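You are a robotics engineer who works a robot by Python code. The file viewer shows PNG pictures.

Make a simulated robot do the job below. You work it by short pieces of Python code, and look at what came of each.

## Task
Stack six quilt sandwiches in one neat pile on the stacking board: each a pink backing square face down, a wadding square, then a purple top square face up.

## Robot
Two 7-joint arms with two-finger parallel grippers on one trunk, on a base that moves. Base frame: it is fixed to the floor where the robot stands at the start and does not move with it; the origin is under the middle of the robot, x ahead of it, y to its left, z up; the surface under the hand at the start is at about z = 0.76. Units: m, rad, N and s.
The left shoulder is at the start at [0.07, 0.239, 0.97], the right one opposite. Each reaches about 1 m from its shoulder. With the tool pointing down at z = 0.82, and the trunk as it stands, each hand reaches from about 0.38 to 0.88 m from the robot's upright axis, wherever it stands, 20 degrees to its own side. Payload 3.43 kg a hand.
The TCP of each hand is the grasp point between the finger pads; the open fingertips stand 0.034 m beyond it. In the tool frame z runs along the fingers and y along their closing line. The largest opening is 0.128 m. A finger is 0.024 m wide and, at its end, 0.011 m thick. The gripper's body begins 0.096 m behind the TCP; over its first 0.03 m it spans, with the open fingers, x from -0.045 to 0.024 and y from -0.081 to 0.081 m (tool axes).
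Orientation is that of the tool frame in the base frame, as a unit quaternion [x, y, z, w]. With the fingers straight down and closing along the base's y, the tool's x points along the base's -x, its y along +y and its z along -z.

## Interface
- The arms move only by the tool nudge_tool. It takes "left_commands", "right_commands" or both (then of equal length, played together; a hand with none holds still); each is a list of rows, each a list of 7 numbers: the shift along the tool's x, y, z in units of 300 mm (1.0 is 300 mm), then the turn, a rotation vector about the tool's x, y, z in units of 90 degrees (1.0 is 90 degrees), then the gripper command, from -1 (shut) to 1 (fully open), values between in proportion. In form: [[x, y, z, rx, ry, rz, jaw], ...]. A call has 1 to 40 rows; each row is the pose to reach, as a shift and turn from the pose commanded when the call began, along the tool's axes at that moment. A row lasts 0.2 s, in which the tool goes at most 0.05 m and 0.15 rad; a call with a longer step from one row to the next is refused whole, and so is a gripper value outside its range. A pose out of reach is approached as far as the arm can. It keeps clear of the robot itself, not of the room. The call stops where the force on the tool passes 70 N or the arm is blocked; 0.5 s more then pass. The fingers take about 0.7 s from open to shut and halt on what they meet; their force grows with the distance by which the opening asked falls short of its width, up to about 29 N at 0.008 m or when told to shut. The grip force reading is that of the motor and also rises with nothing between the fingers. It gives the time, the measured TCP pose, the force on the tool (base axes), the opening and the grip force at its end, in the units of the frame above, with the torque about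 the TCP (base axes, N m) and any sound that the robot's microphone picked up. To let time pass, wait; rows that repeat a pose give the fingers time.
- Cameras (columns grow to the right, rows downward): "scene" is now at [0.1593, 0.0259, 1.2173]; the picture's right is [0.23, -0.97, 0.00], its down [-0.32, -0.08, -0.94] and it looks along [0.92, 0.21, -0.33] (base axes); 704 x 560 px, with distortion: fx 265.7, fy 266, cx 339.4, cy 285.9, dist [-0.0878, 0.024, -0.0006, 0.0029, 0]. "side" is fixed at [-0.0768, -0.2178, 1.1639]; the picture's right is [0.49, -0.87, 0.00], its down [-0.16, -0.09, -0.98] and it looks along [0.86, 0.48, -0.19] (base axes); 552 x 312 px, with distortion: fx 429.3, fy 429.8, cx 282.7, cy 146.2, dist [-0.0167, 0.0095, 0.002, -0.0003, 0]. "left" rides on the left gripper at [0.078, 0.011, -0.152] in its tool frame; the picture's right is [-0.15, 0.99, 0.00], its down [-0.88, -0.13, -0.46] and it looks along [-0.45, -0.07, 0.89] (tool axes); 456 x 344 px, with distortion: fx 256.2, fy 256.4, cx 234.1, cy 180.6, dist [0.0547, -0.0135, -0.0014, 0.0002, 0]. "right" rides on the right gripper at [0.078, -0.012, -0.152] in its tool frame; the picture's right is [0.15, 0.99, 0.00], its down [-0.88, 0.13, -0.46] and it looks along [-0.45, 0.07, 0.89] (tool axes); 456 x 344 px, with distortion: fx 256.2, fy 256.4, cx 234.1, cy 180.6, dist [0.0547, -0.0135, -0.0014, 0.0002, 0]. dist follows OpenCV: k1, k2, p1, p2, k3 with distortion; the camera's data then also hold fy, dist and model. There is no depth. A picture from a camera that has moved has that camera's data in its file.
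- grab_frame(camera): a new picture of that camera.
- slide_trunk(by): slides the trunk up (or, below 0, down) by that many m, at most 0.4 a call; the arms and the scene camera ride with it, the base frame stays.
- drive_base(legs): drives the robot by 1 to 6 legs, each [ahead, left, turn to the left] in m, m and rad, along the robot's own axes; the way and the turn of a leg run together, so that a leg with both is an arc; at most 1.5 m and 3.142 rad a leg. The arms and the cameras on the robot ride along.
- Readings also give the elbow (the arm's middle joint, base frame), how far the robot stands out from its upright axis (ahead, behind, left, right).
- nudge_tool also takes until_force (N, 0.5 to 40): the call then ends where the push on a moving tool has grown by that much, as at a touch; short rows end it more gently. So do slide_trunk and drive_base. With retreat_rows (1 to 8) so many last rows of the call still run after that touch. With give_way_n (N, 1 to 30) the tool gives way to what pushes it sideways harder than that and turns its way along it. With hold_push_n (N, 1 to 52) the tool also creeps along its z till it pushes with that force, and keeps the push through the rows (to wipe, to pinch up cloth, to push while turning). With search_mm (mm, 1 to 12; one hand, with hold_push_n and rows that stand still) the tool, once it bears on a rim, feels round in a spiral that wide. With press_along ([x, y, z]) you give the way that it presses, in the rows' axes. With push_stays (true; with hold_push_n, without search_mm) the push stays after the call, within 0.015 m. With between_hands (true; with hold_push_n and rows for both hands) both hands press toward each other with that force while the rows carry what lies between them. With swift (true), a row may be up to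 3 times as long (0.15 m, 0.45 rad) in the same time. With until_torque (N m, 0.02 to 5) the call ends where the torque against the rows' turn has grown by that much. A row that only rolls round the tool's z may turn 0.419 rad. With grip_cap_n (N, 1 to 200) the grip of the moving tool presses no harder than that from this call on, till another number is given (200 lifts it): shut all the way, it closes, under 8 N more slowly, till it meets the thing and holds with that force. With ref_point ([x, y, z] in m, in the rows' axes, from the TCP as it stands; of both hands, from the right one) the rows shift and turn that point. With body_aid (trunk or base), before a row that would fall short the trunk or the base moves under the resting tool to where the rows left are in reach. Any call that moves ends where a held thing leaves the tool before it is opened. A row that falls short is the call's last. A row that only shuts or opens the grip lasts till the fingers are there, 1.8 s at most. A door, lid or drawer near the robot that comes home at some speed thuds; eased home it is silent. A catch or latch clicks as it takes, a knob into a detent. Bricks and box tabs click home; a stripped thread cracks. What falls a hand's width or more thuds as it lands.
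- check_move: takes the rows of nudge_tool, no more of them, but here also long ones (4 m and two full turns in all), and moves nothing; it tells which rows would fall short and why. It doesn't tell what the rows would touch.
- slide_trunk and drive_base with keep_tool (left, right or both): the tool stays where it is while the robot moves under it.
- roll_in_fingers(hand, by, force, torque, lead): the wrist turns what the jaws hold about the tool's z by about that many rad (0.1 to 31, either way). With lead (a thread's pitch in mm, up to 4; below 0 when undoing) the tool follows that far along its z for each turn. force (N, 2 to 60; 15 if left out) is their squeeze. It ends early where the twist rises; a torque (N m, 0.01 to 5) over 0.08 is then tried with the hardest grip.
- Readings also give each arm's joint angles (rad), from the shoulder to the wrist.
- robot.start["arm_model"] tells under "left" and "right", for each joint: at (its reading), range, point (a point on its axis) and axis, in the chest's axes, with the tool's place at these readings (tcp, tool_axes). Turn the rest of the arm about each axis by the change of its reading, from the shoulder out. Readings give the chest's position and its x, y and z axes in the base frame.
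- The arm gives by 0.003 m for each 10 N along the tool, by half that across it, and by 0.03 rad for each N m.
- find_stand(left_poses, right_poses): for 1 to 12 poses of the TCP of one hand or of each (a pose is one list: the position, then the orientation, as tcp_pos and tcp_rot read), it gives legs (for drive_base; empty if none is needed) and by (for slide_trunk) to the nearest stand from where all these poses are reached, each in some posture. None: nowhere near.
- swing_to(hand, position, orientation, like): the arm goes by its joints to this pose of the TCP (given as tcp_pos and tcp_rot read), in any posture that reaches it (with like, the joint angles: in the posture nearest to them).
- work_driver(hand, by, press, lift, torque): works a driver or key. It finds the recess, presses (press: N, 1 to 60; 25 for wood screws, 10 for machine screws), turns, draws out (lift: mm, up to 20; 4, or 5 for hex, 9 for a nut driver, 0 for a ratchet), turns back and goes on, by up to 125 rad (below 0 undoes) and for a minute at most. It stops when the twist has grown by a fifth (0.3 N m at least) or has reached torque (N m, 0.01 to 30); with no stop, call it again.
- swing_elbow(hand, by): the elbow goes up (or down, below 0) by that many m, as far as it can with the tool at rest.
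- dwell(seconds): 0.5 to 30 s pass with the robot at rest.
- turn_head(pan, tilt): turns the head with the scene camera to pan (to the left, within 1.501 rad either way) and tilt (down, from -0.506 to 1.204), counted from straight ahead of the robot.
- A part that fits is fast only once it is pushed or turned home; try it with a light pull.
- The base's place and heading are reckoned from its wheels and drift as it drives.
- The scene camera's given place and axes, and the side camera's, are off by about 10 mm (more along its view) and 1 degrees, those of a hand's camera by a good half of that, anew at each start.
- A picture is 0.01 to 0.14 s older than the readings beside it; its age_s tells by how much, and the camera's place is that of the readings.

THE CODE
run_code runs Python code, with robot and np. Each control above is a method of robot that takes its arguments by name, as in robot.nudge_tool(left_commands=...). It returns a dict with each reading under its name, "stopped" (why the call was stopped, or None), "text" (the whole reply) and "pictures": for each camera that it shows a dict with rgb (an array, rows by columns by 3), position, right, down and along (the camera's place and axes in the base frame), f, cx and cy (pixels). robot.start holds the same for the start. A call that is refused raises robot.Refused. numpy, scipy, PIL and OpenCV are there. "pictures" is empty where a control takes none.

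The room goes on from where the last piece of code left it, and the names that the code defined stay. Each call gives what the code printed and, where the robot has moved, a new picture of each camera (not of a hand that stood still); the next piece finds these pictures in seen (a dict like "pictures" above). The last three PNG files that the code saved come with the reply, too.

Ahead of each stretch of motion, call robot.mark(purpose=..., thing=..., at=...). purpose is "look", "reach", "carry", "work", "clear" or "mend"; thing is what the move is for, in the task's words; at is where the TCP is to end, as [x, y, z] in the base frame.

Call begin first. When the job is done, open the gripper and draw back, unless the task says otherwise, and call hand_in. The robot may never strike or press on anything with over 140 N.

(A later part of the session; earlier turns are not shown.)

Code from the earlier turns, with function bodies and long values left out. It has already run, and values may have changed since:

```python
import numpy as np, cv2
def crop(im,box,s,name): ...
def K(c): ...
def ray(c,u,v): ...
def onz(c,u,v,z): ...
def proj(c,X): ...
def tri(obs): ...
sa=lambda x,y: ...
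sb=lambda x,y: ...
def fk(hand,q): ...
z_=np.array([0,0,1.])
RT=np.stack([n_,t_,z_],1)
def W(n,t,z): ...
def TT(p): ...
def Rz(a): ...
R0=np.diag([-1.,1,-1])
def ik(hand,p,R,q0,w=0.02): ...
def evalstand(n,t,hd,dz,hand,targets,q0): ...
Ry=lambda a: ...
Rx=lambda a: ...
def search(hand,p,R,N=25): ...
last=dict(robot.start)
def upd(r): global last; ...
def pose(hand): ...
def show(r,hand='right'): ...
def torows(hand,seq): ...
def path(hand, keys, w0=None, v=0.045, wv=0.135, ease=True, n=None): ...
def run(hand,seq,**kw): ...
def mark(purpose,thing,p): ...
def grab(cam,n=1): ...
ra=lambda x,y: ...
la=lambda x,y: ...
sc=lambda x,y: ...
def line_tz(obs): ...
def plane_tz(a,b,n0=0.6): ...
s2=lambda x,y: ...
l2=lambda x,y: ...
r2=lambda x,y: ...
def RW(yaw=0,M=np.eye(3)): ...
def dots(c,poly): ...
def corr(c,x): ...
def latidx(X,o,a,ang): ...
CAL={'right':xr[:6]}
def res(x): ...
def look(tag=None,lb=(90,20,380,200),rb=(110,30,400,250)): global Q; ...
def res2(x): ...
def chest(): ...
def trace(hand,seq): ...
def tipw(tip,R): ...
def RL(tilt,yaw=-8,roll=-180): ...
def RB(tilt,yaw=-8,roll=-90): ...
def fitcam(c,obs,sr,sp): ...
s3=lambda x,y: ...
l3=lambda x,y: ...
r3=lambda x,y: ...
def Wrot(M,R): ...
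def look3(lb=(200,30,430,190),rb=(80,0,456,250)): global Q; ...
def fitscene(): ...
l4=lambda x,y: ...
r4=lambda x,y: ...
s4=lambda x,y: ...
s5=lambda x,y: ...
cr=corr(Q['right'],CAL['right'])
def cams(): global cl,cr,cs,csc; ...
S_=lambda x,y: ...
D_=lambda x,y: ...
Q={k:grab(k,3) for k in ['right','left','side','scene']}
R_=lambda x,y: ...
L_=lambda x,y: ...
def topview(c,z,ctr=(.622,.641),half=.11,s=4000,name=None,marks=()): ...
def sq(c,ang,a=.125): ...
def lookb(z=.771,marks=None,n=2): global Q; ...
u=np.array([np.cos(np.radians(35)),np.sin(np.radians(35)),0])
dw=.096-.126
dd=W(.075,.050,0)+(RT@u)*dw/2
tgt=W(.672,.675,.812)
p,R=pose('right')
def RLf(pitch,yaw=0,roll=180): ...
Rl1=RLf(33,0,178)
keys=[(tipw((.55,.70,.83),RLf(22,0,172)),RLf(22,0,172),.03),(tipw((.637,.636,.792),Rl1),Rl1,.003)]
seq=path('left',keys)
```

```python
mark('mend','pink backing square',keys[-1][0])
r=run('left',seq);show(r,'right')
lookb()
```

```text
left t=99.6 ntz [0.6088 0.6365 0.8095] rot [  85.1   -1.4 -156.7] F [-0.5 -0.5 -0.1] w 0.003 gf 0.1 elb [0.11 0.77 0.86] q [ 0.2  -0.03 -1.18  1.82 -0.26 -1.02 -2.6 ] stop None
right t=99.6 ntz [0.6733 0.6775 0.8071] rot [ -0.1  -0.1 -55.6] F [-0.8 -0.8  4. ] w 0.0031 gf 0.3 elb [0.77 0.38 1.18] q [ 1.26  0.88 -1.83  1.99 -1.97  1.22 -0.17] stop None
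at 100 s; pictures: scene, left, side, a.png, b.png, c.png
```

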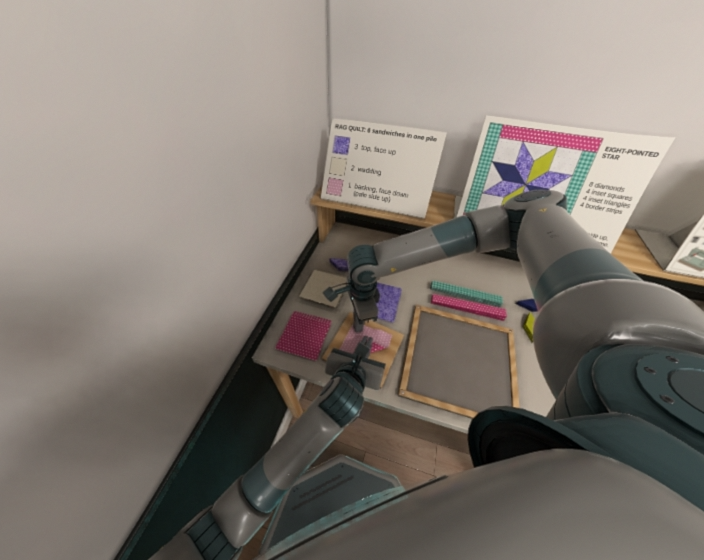

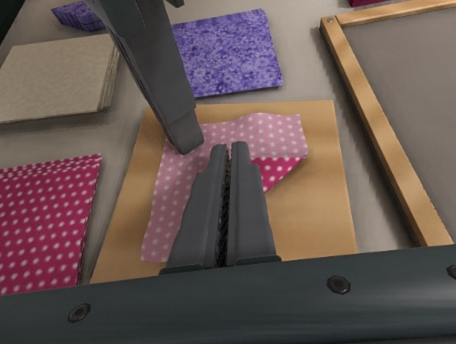

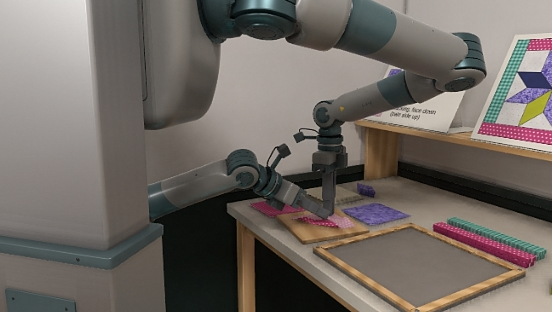

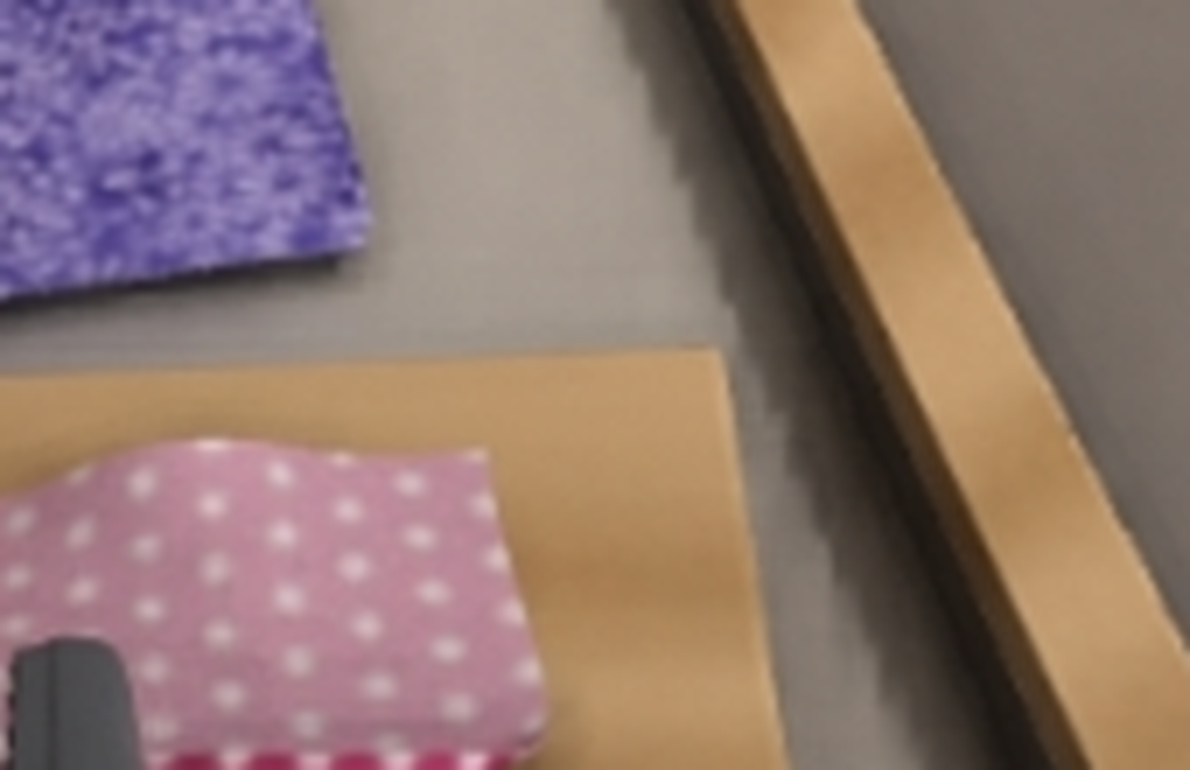

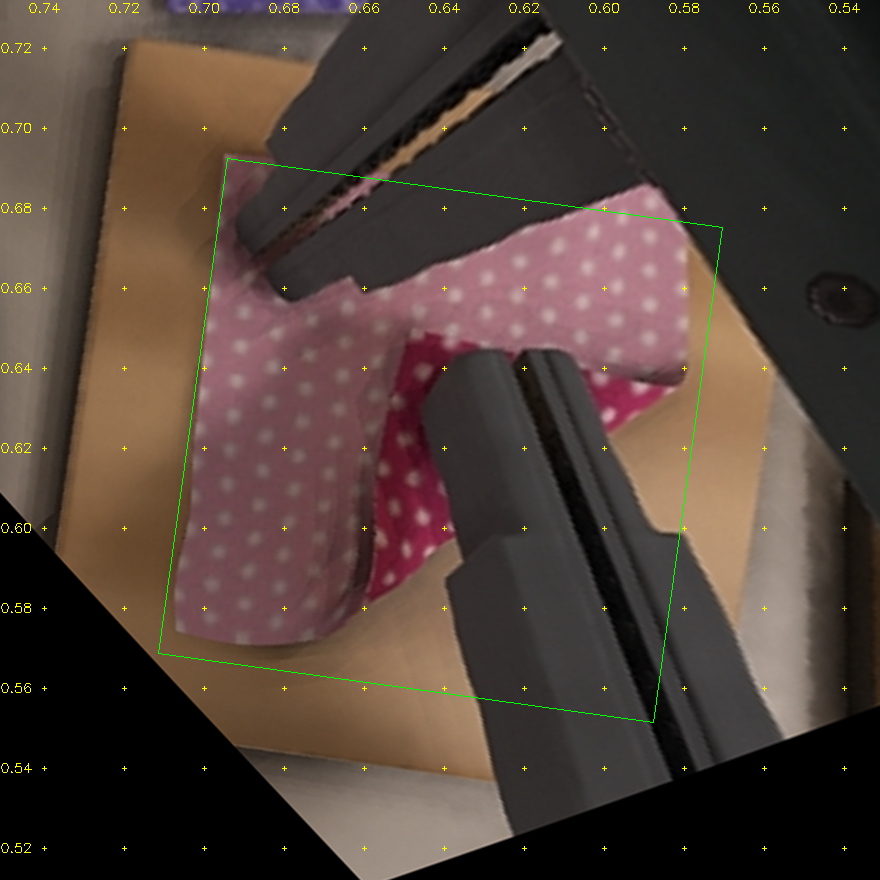

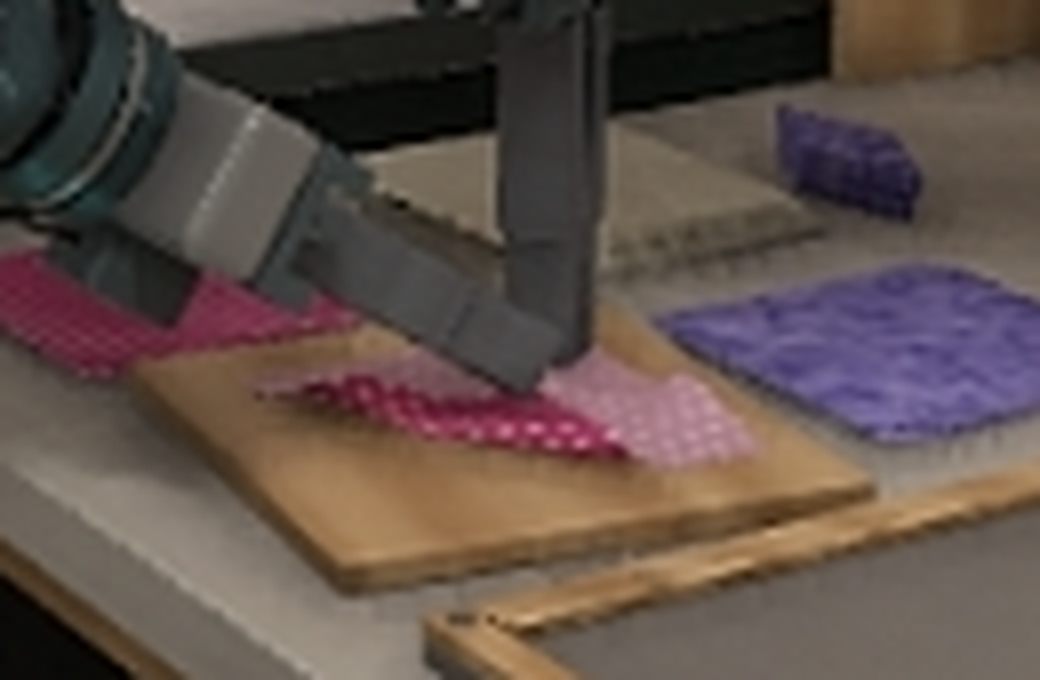

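```python
p,R=pose('left')
r=run('left',[(p+W(.002,.001,-.004),R,.003),(p+W(.003,.001,-.007),R,.003)])
p,R=pose('left')
dd=W(-.05,-.033,0)
mark('mend','pink backing square',p+dd)
r=run('left',[(p,R,.003)]+[(p+s*dd,R,.003) for s in np.linspace(0,1,8)[1:]],hold_push_n=1.5,press_along=(R.T@-z_).tolist());show(r,'right')
lookb();crop(Q['left']['rgb'],(100,30,380,270),4,'a.png')
```

```text
left t=100.3 ntz [0.6112 0.637  0.803 ] rot [  85.1   -1.4 -156.7] F [ 0.4  0.3 -0.3] w 0.003 gf 0.0 elb [0.11 0.77 0.85] q [ 0.2  -0.03 -1.18  1.8  -0.26 -1.   -2.6 ] stop None
left t=102.6 ntz [0.5617 0.605  0.8032] rot [  85.3   -1.1 -156.5] F [0.5 0.5 1.8] w 0.003 gf 0.1 elb [0.07 0.76 0.85] q [ 0.1   0.01 -1.24  1.9  -0.37 -1.03 -2.57] stop None
right t=102.6 ntz [0.6725 0.6773 0.8077] rot [ -0.1  -0.1 -55.6] F [ 0.6 -0.3  5.6] w 0.003 gf 0.1 elb [0.77 0.38 1.18] q [ 1.26  0.88 -1.83  1.99 -1.98  1.22 -0.17] stop None
at 103 s; pictures: scene, left, side, b.png, c.png, a.png
```

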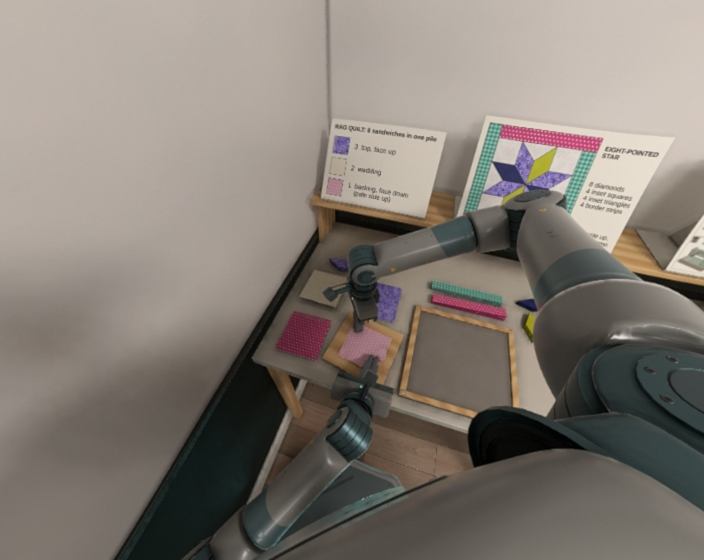

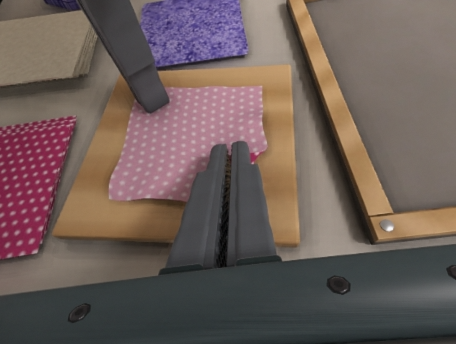

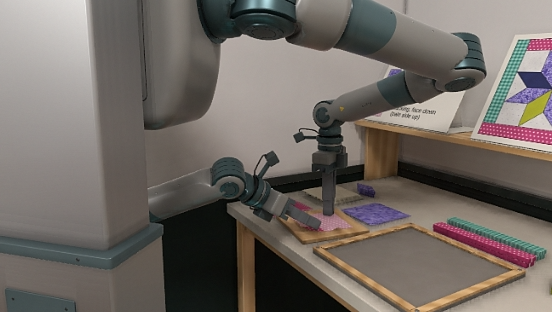

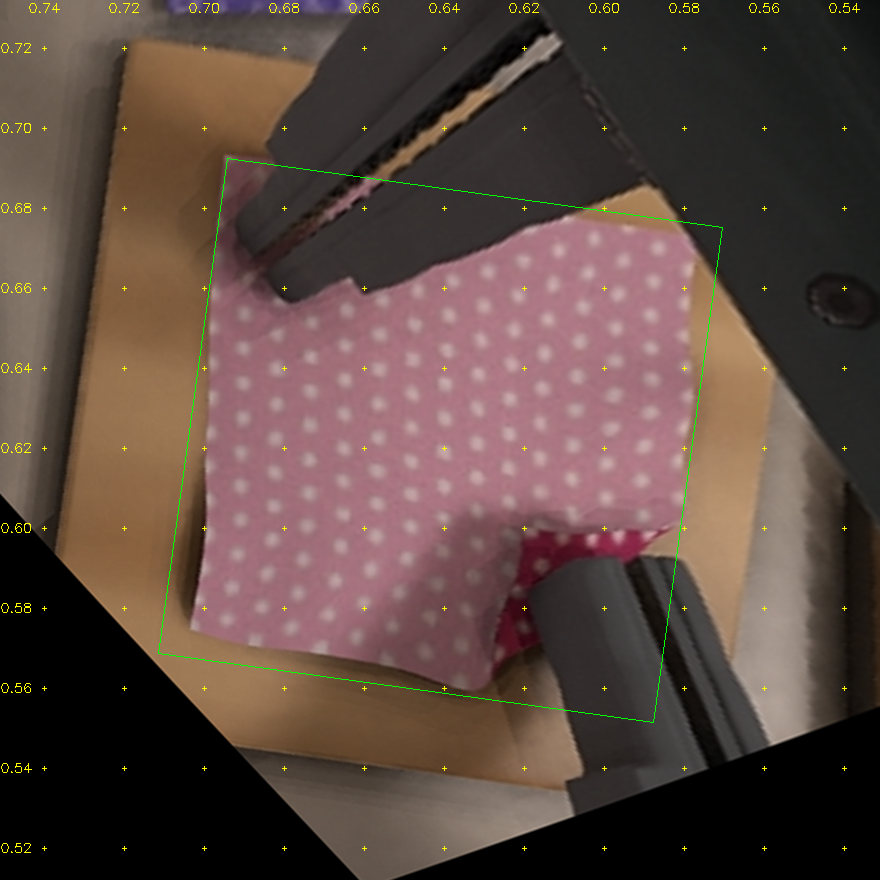

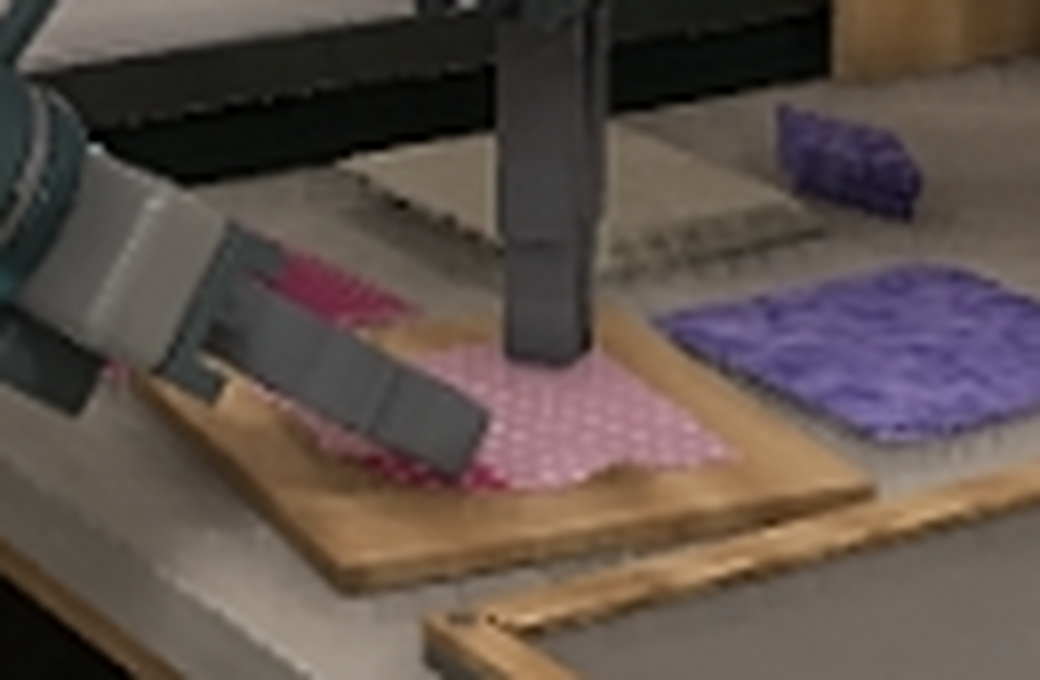

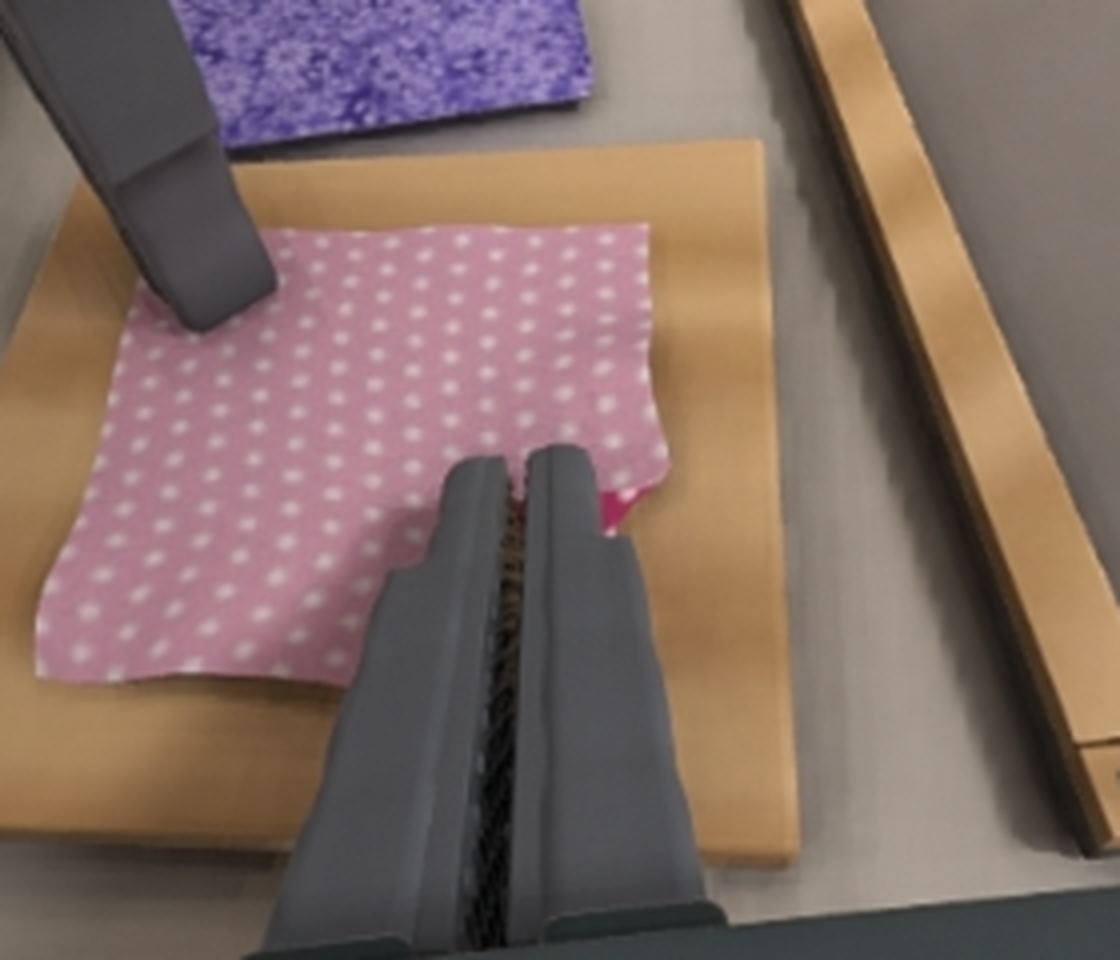

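```python
p,R=pose('left')
dd=W(-.047,-.028,0)
mark('mend','pink backing square',p+dd)
r=run('left',[(p+s*dd,R,.003) for s in np.linspace(0,1,8)[1:]],hold_push_n=1.5,press_along=(R.T@-z_).tolist())
lookb();crop(Q['left']['rgb'],(100,30,380,270),4,'a.png')
```

```text
left t=104.6 ntz [0.5161 0.5747 0.7997] rot [  85.1   -1.2 -156.6] F [-0.5  0.2  0.9] w 0.0029 gf 0.0 elb [0.03 0.73 0.84] q [ 0.02  0.05 -1.3   1.97 -0.47 -1.06 -2.54] stop None
at 105 s; pictures: scene, left, side, b.png, c.png, a.png
```

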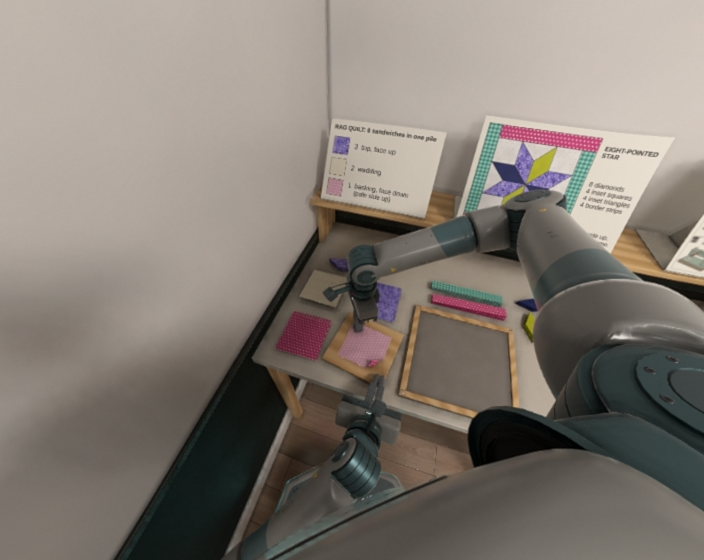

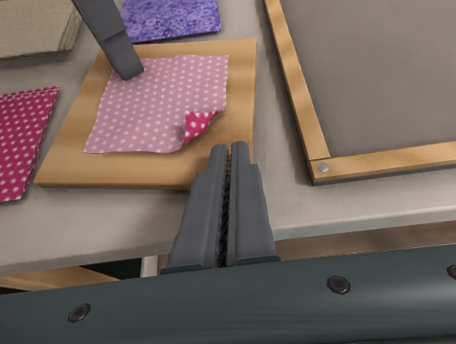

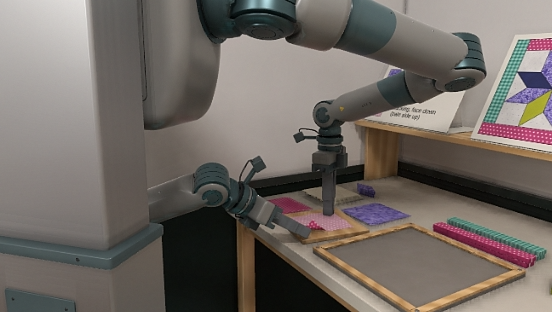

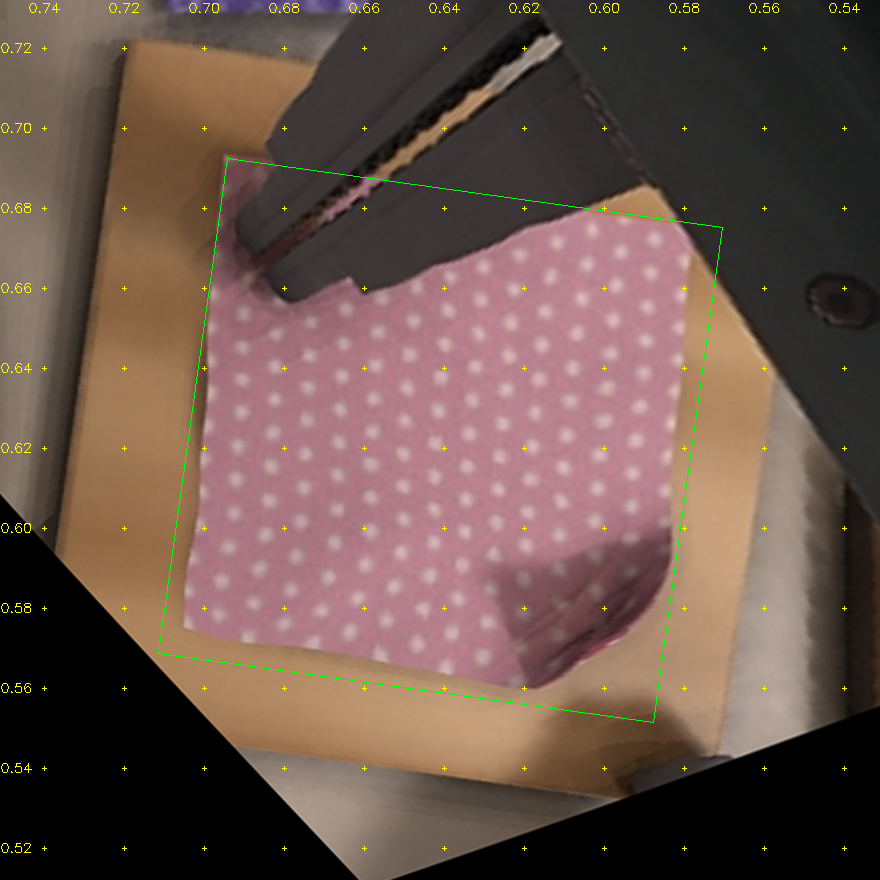

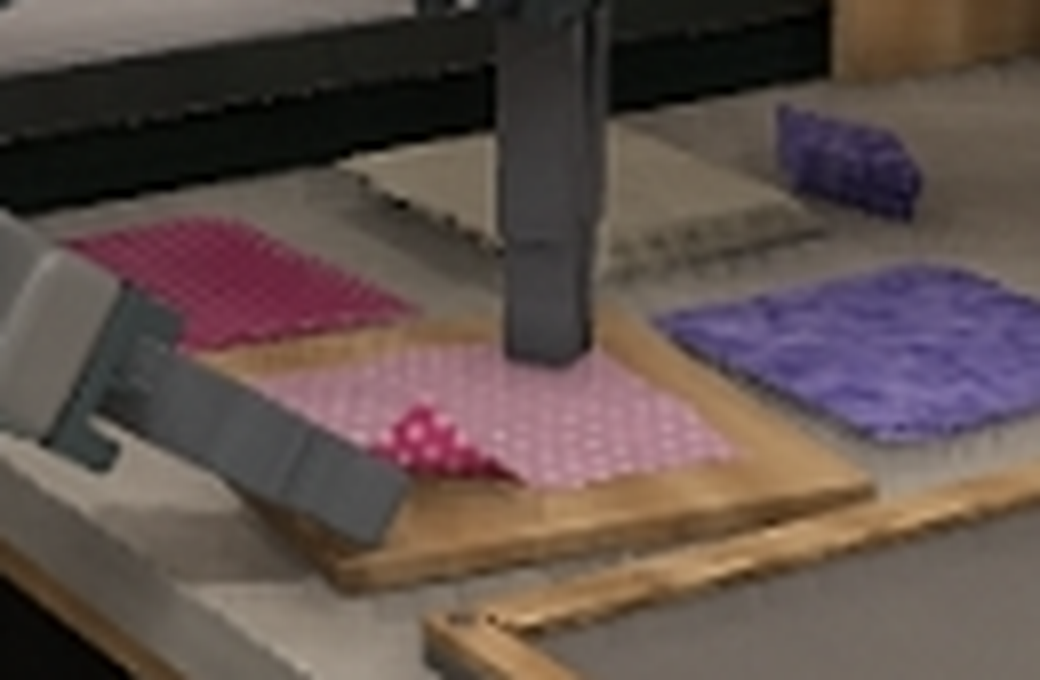

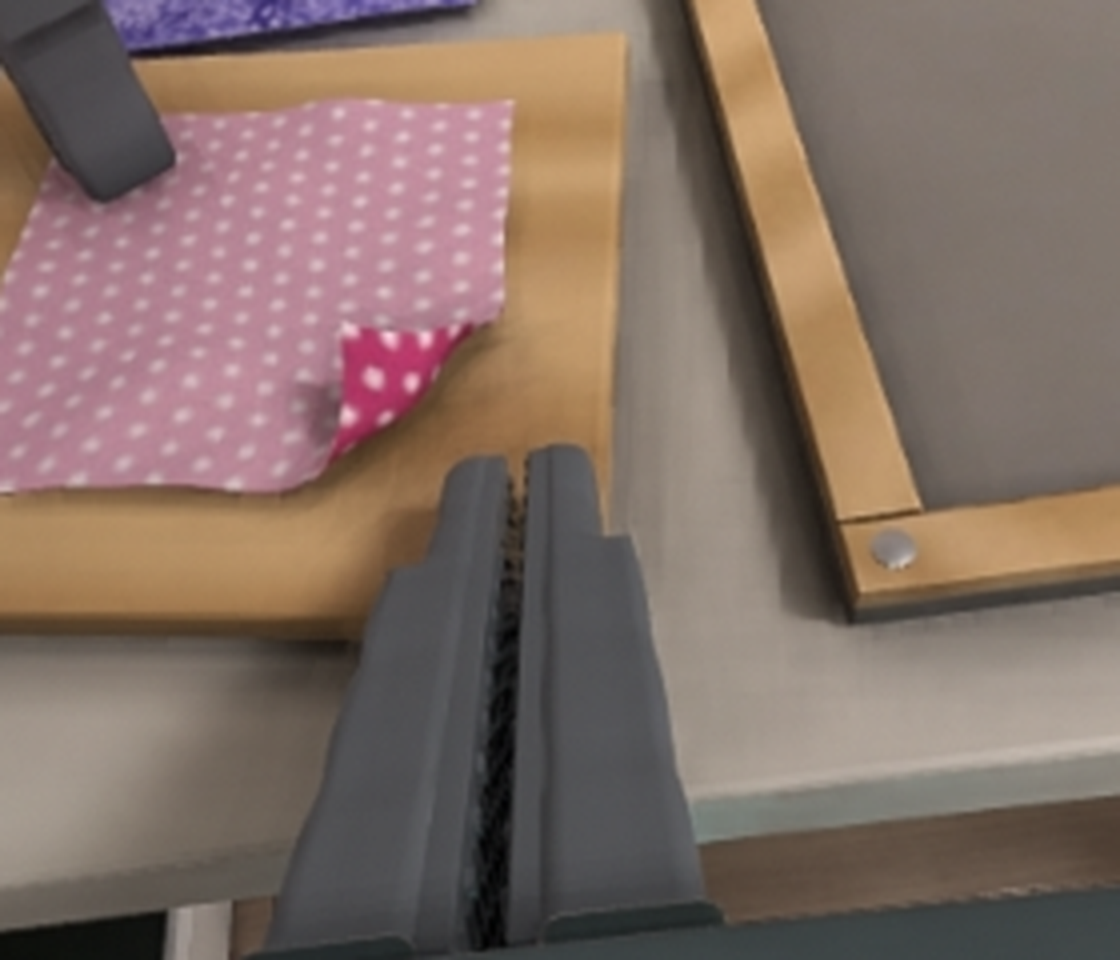

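```python
p,R=pose('left')
edge=lambda n,t,z:W(n-.0226,t,z+.0272)   # TCP for the lower fingertip edge at 33 deg pitch
mark('mend','pink backing square',edge(.538,.578,.773))
r=run('left',path('left',[(edge(.55,.585,.803),R,.003),(edge(.60,.612,.797),R,.003),(edge(.617,.622,.7745),R,.003)],v=.03))
p,R=pose('left');dd=W(-.078,-.045,0)
r=run('left',[(p+s*dd,R,.003) for s in np.linspace(0,1,10)[1:]],hold_push_n=1,press_along=(R.T@-z_).tolist())
lookb();crop(Q['left']['rgb'],(60,30,340,270),4,'a.png')
```

```text
left t=106.2 ntz [0.5928 0.6236 0.7997] rot [  85.1   -1.2 -156.6] F [0.2 0.4 0.6] w 0.0029 gf 0.1 elb [0.1  0.77 0.85] q [ 0.18 -0.01 -1.22  1.83 -0.31 -1.02 -2.57] stop None
left t=108.6 ntz [0.5145 0.5775 0.8014] rot [  85.    -1.  -156.6] F [ 0.  -0.4  0.2] w 0.0029 gf 0.2 elb [0.03 0.74 0.85] q [ 0.03  0.06 -1.31  1.98 -0.47 -1.07 -2.53] stop None
at 109 s; pictures: scene, side, b.png, c.png, a.png
```

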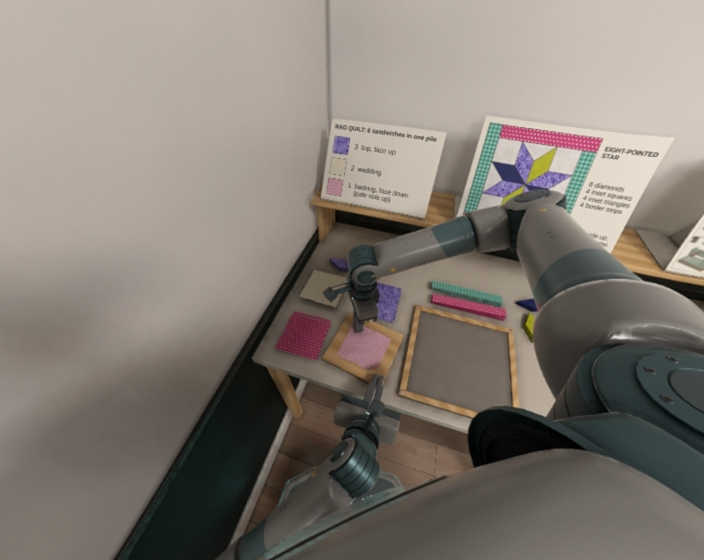

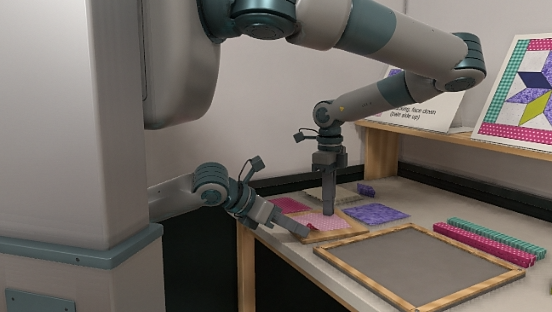

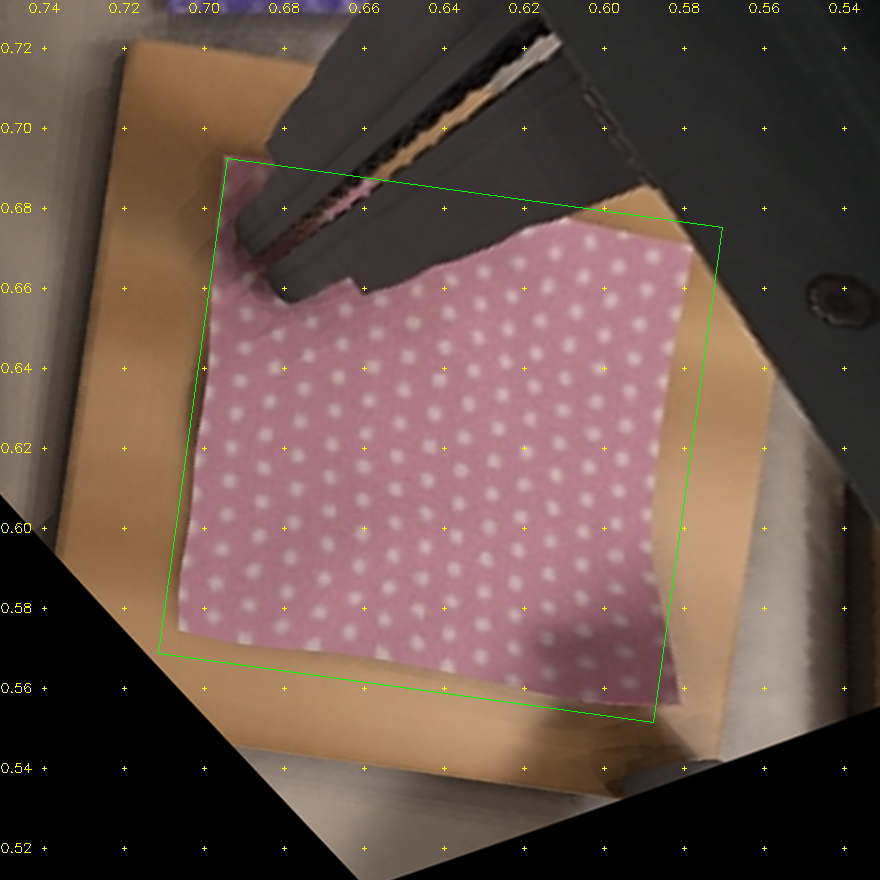

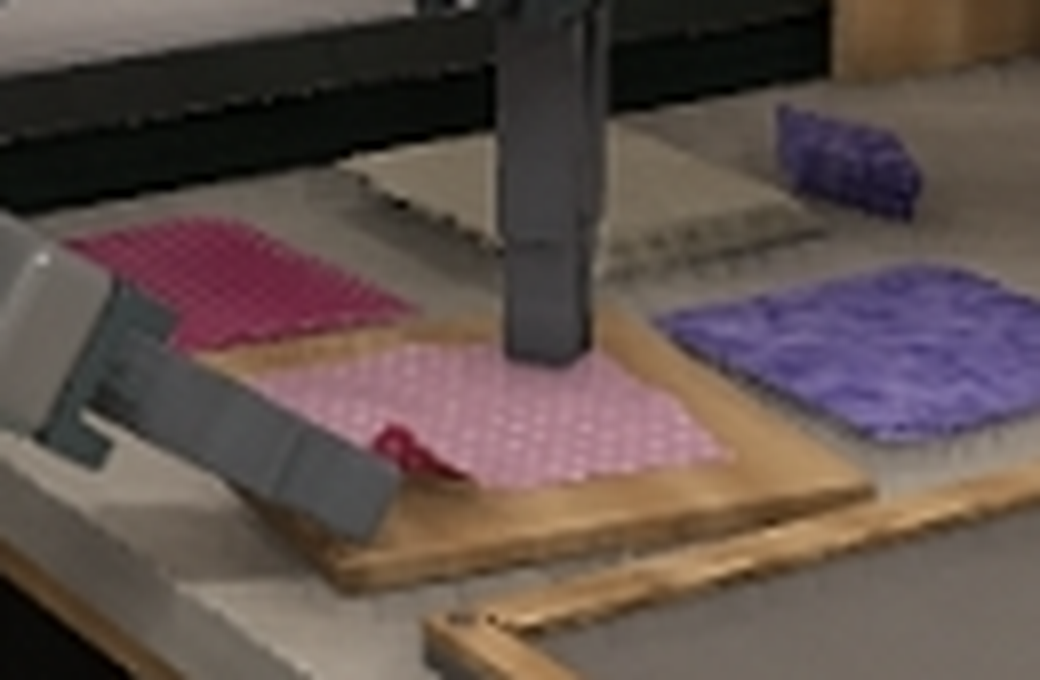

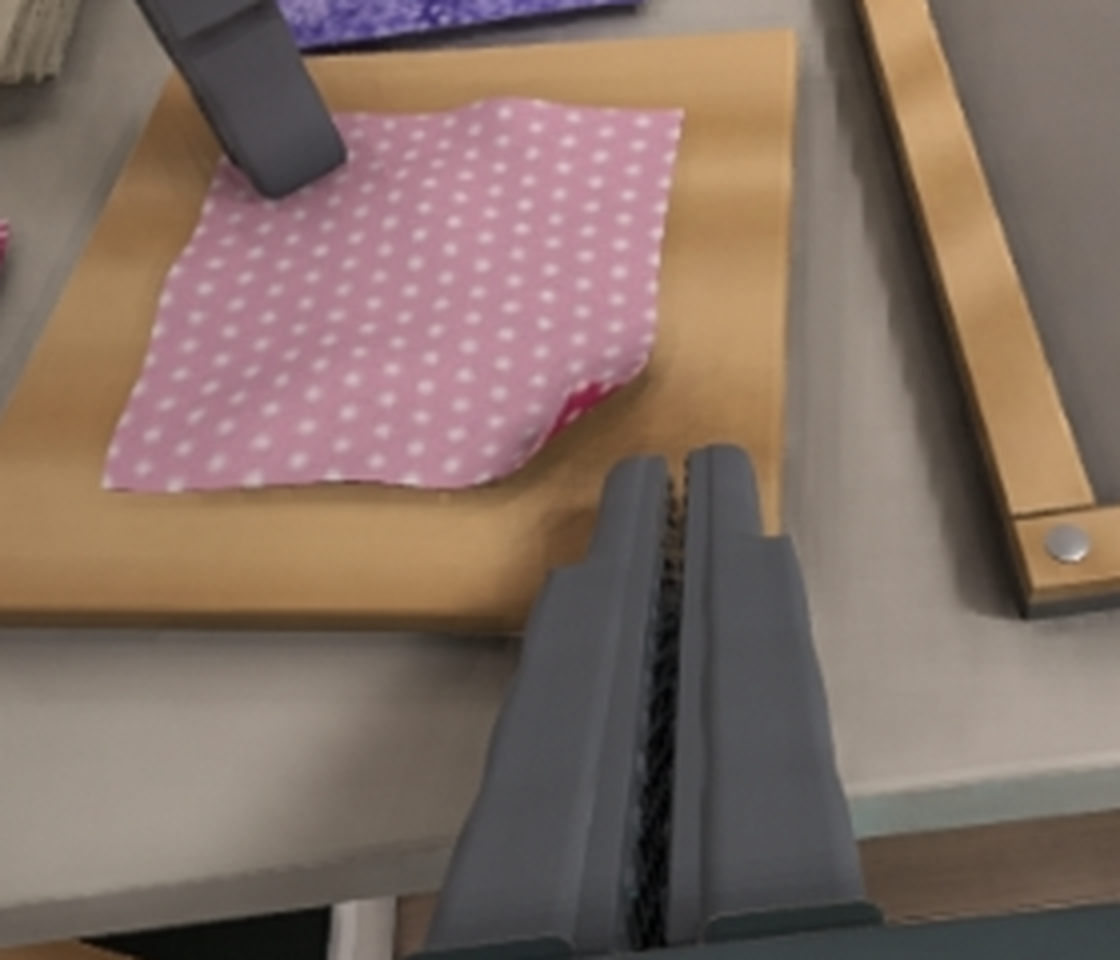

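```python
def run2(sl,sr,**kw):
    n=max(len(sl),len(sr));sl=list(sl)+[sl[-1]]*(n-len(sl));sr=list(sr)+[sr[-1]]*(n-len(sr))
    r=upd(robot.nudge_tool(left_commands=torows('left',sl),right_commands=torows('right',sr),**kw));show(r,'left');show(r,'right');return r
pl_,Rl_=pose('left');p,R=pose('right')
Rpark=RLf(22,0,172)
sl=path('left',[(pl_+W(-.02,.005,.025),Rl_,.003),(tipw((.44,.70,.845),Rpark),Rpark,.003)])
tgt=W(.785,.826,.86)
sr=path('right',[(p+W(.005,.005,.035),R,.01),(tgt,RW(0),.05)])
mark('reach','wadding square',tgt)
r=run2(sl,sr)
Q={k:grab(k,3) for k in ['right','left','side']};cams()
topview(cr,.778,ctr=(.785,.826),name='a.png');crop(Q['left']['rgb'],(60,10,400,200),4,'b.png');crop(Q['side']['rgb'],(260,170,390,255),8,'c.png')
```

```text
left t=111.2 ntz [0.4068 0.7015 0.8575] rot [  96.7   -6.7 -143.7] F [-0.4  0.2  0.5] w 0.0029 gf 0.1 elb [-0.11  0.85  0.88] q [-0.03  0.48 -1.2   2.34 -0.48 -0.84 -2.36] stop None
right t=111.2 ntz [0.7853 0.8249 0.8588] rot [-0.1 -0.1  0.1] F [ 0.4 -0.1  0.2] w 0.0504 gf 0.0 elb [0.77 0.5  1.2 ] q [ 1.41  0.6  -1.78  1.4  -1.66  1.25 -1.52] stop None
at 111 s; pictures: scene, right, left, side, a.png, b.png, c.png
```

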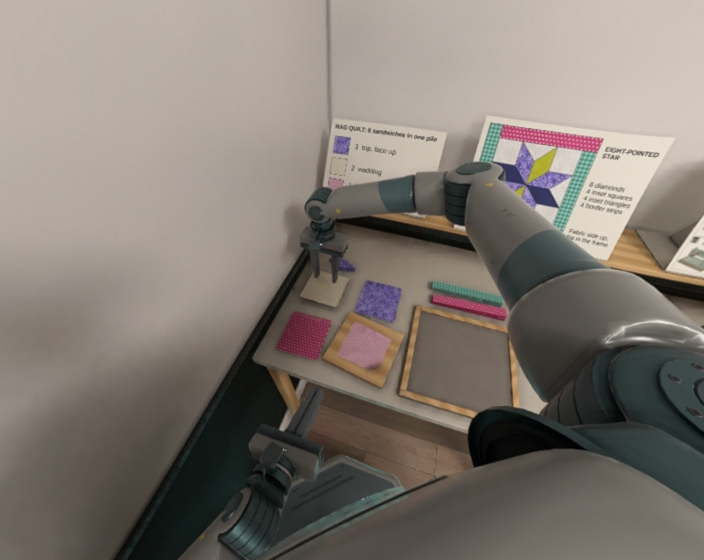

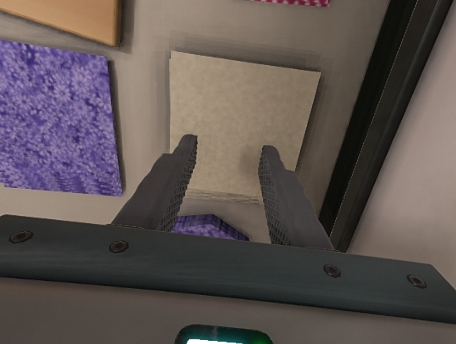

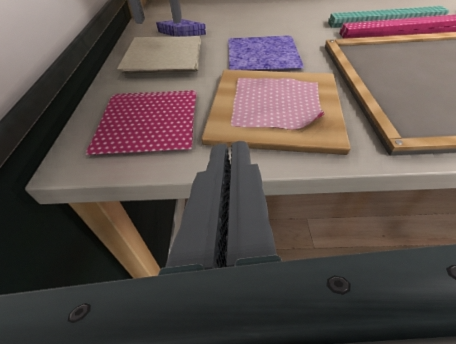

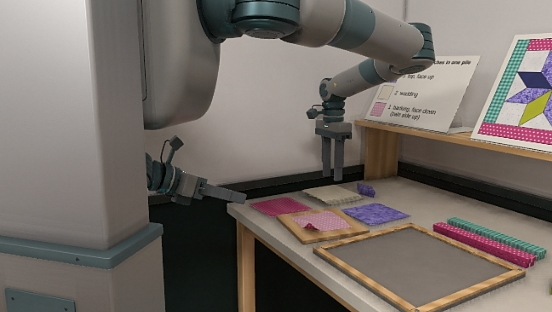

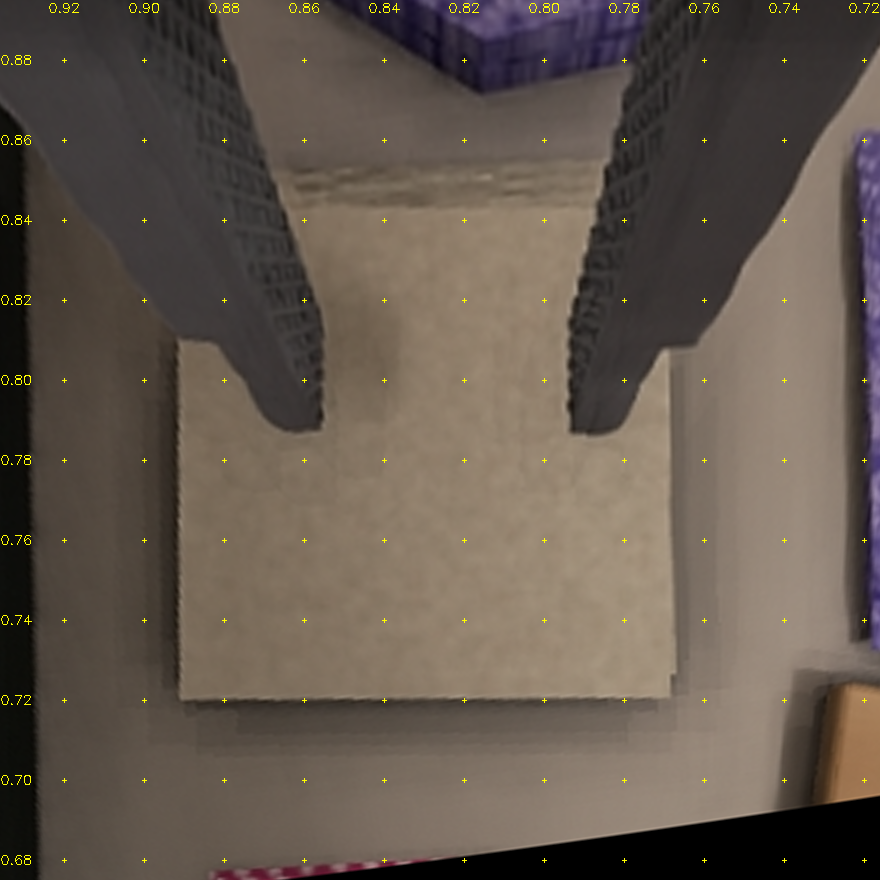

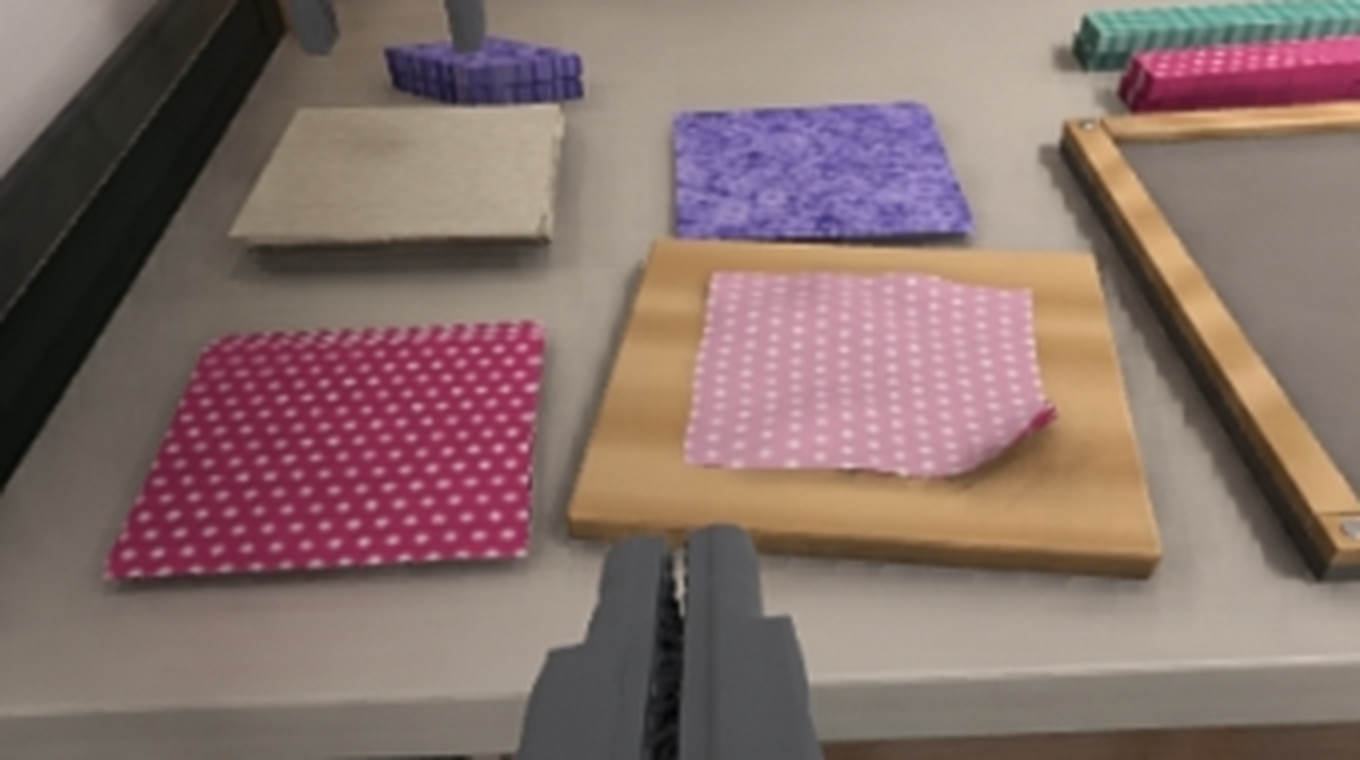

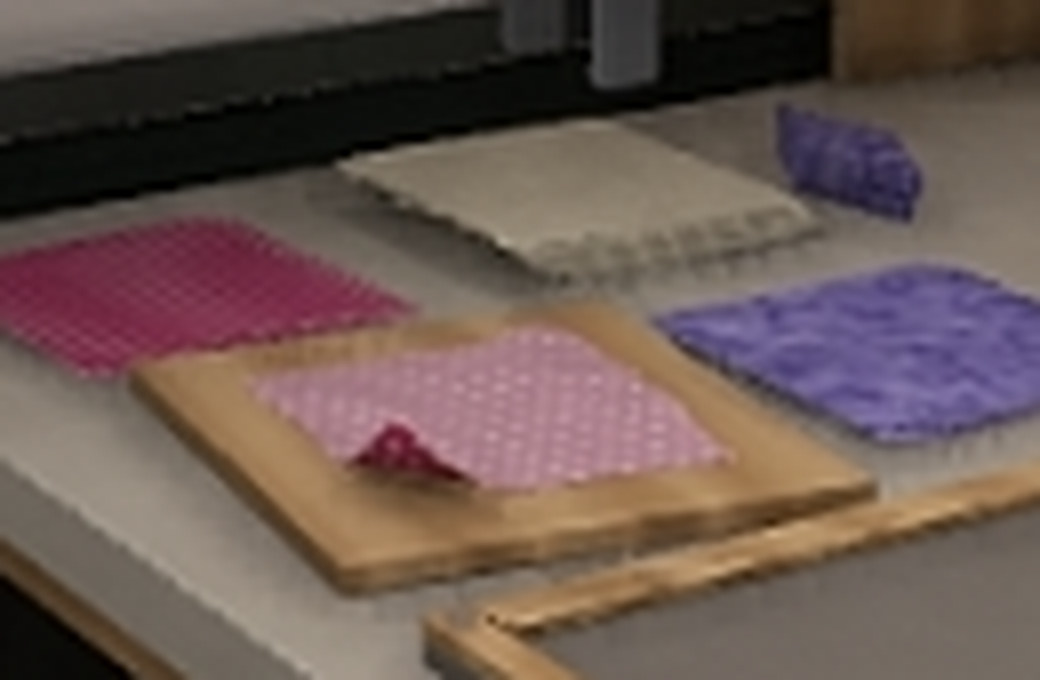

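```python
Sc=grab('scene',3);c=corr(Sc,CAL['scene'])
crop(Sc['rgb'],(40,330,340,560),4,'a.png')
g=Sc['rgb'].astype(float).mean(2)
for v in (340,380,420,460,500,540,556):
    row=g[v,60:300];i=np.argmax(row<55);print(v,60+i,TT(onz(c,60+i-.5,v,.818)))
print(last['stands out'],last['left_elbow'],last['left_joint angles'])
```

```text
340 247 [0.5042 0.9474 0.818 ]
380 222 [0.3828 0.947  0.818 ]
420 198 [0.281 0.945 0.818]
460 174 [0.1938 0.9435 0.818 ]
500 147 [0.1178 0.9477 0.818 ]
540 122 [0.0573 0.9469 0.818 ]
556 112 [0.0369 0.9462 0.818 ]
[0.741, 0.299, 0.484, 0.539] [0.3575, 0.7776, 0.8751] [-0.031, 0.475, -1.199, 2.335, -0.483, -0.84, -2.356]
at 111 s; pictures: a.png
```

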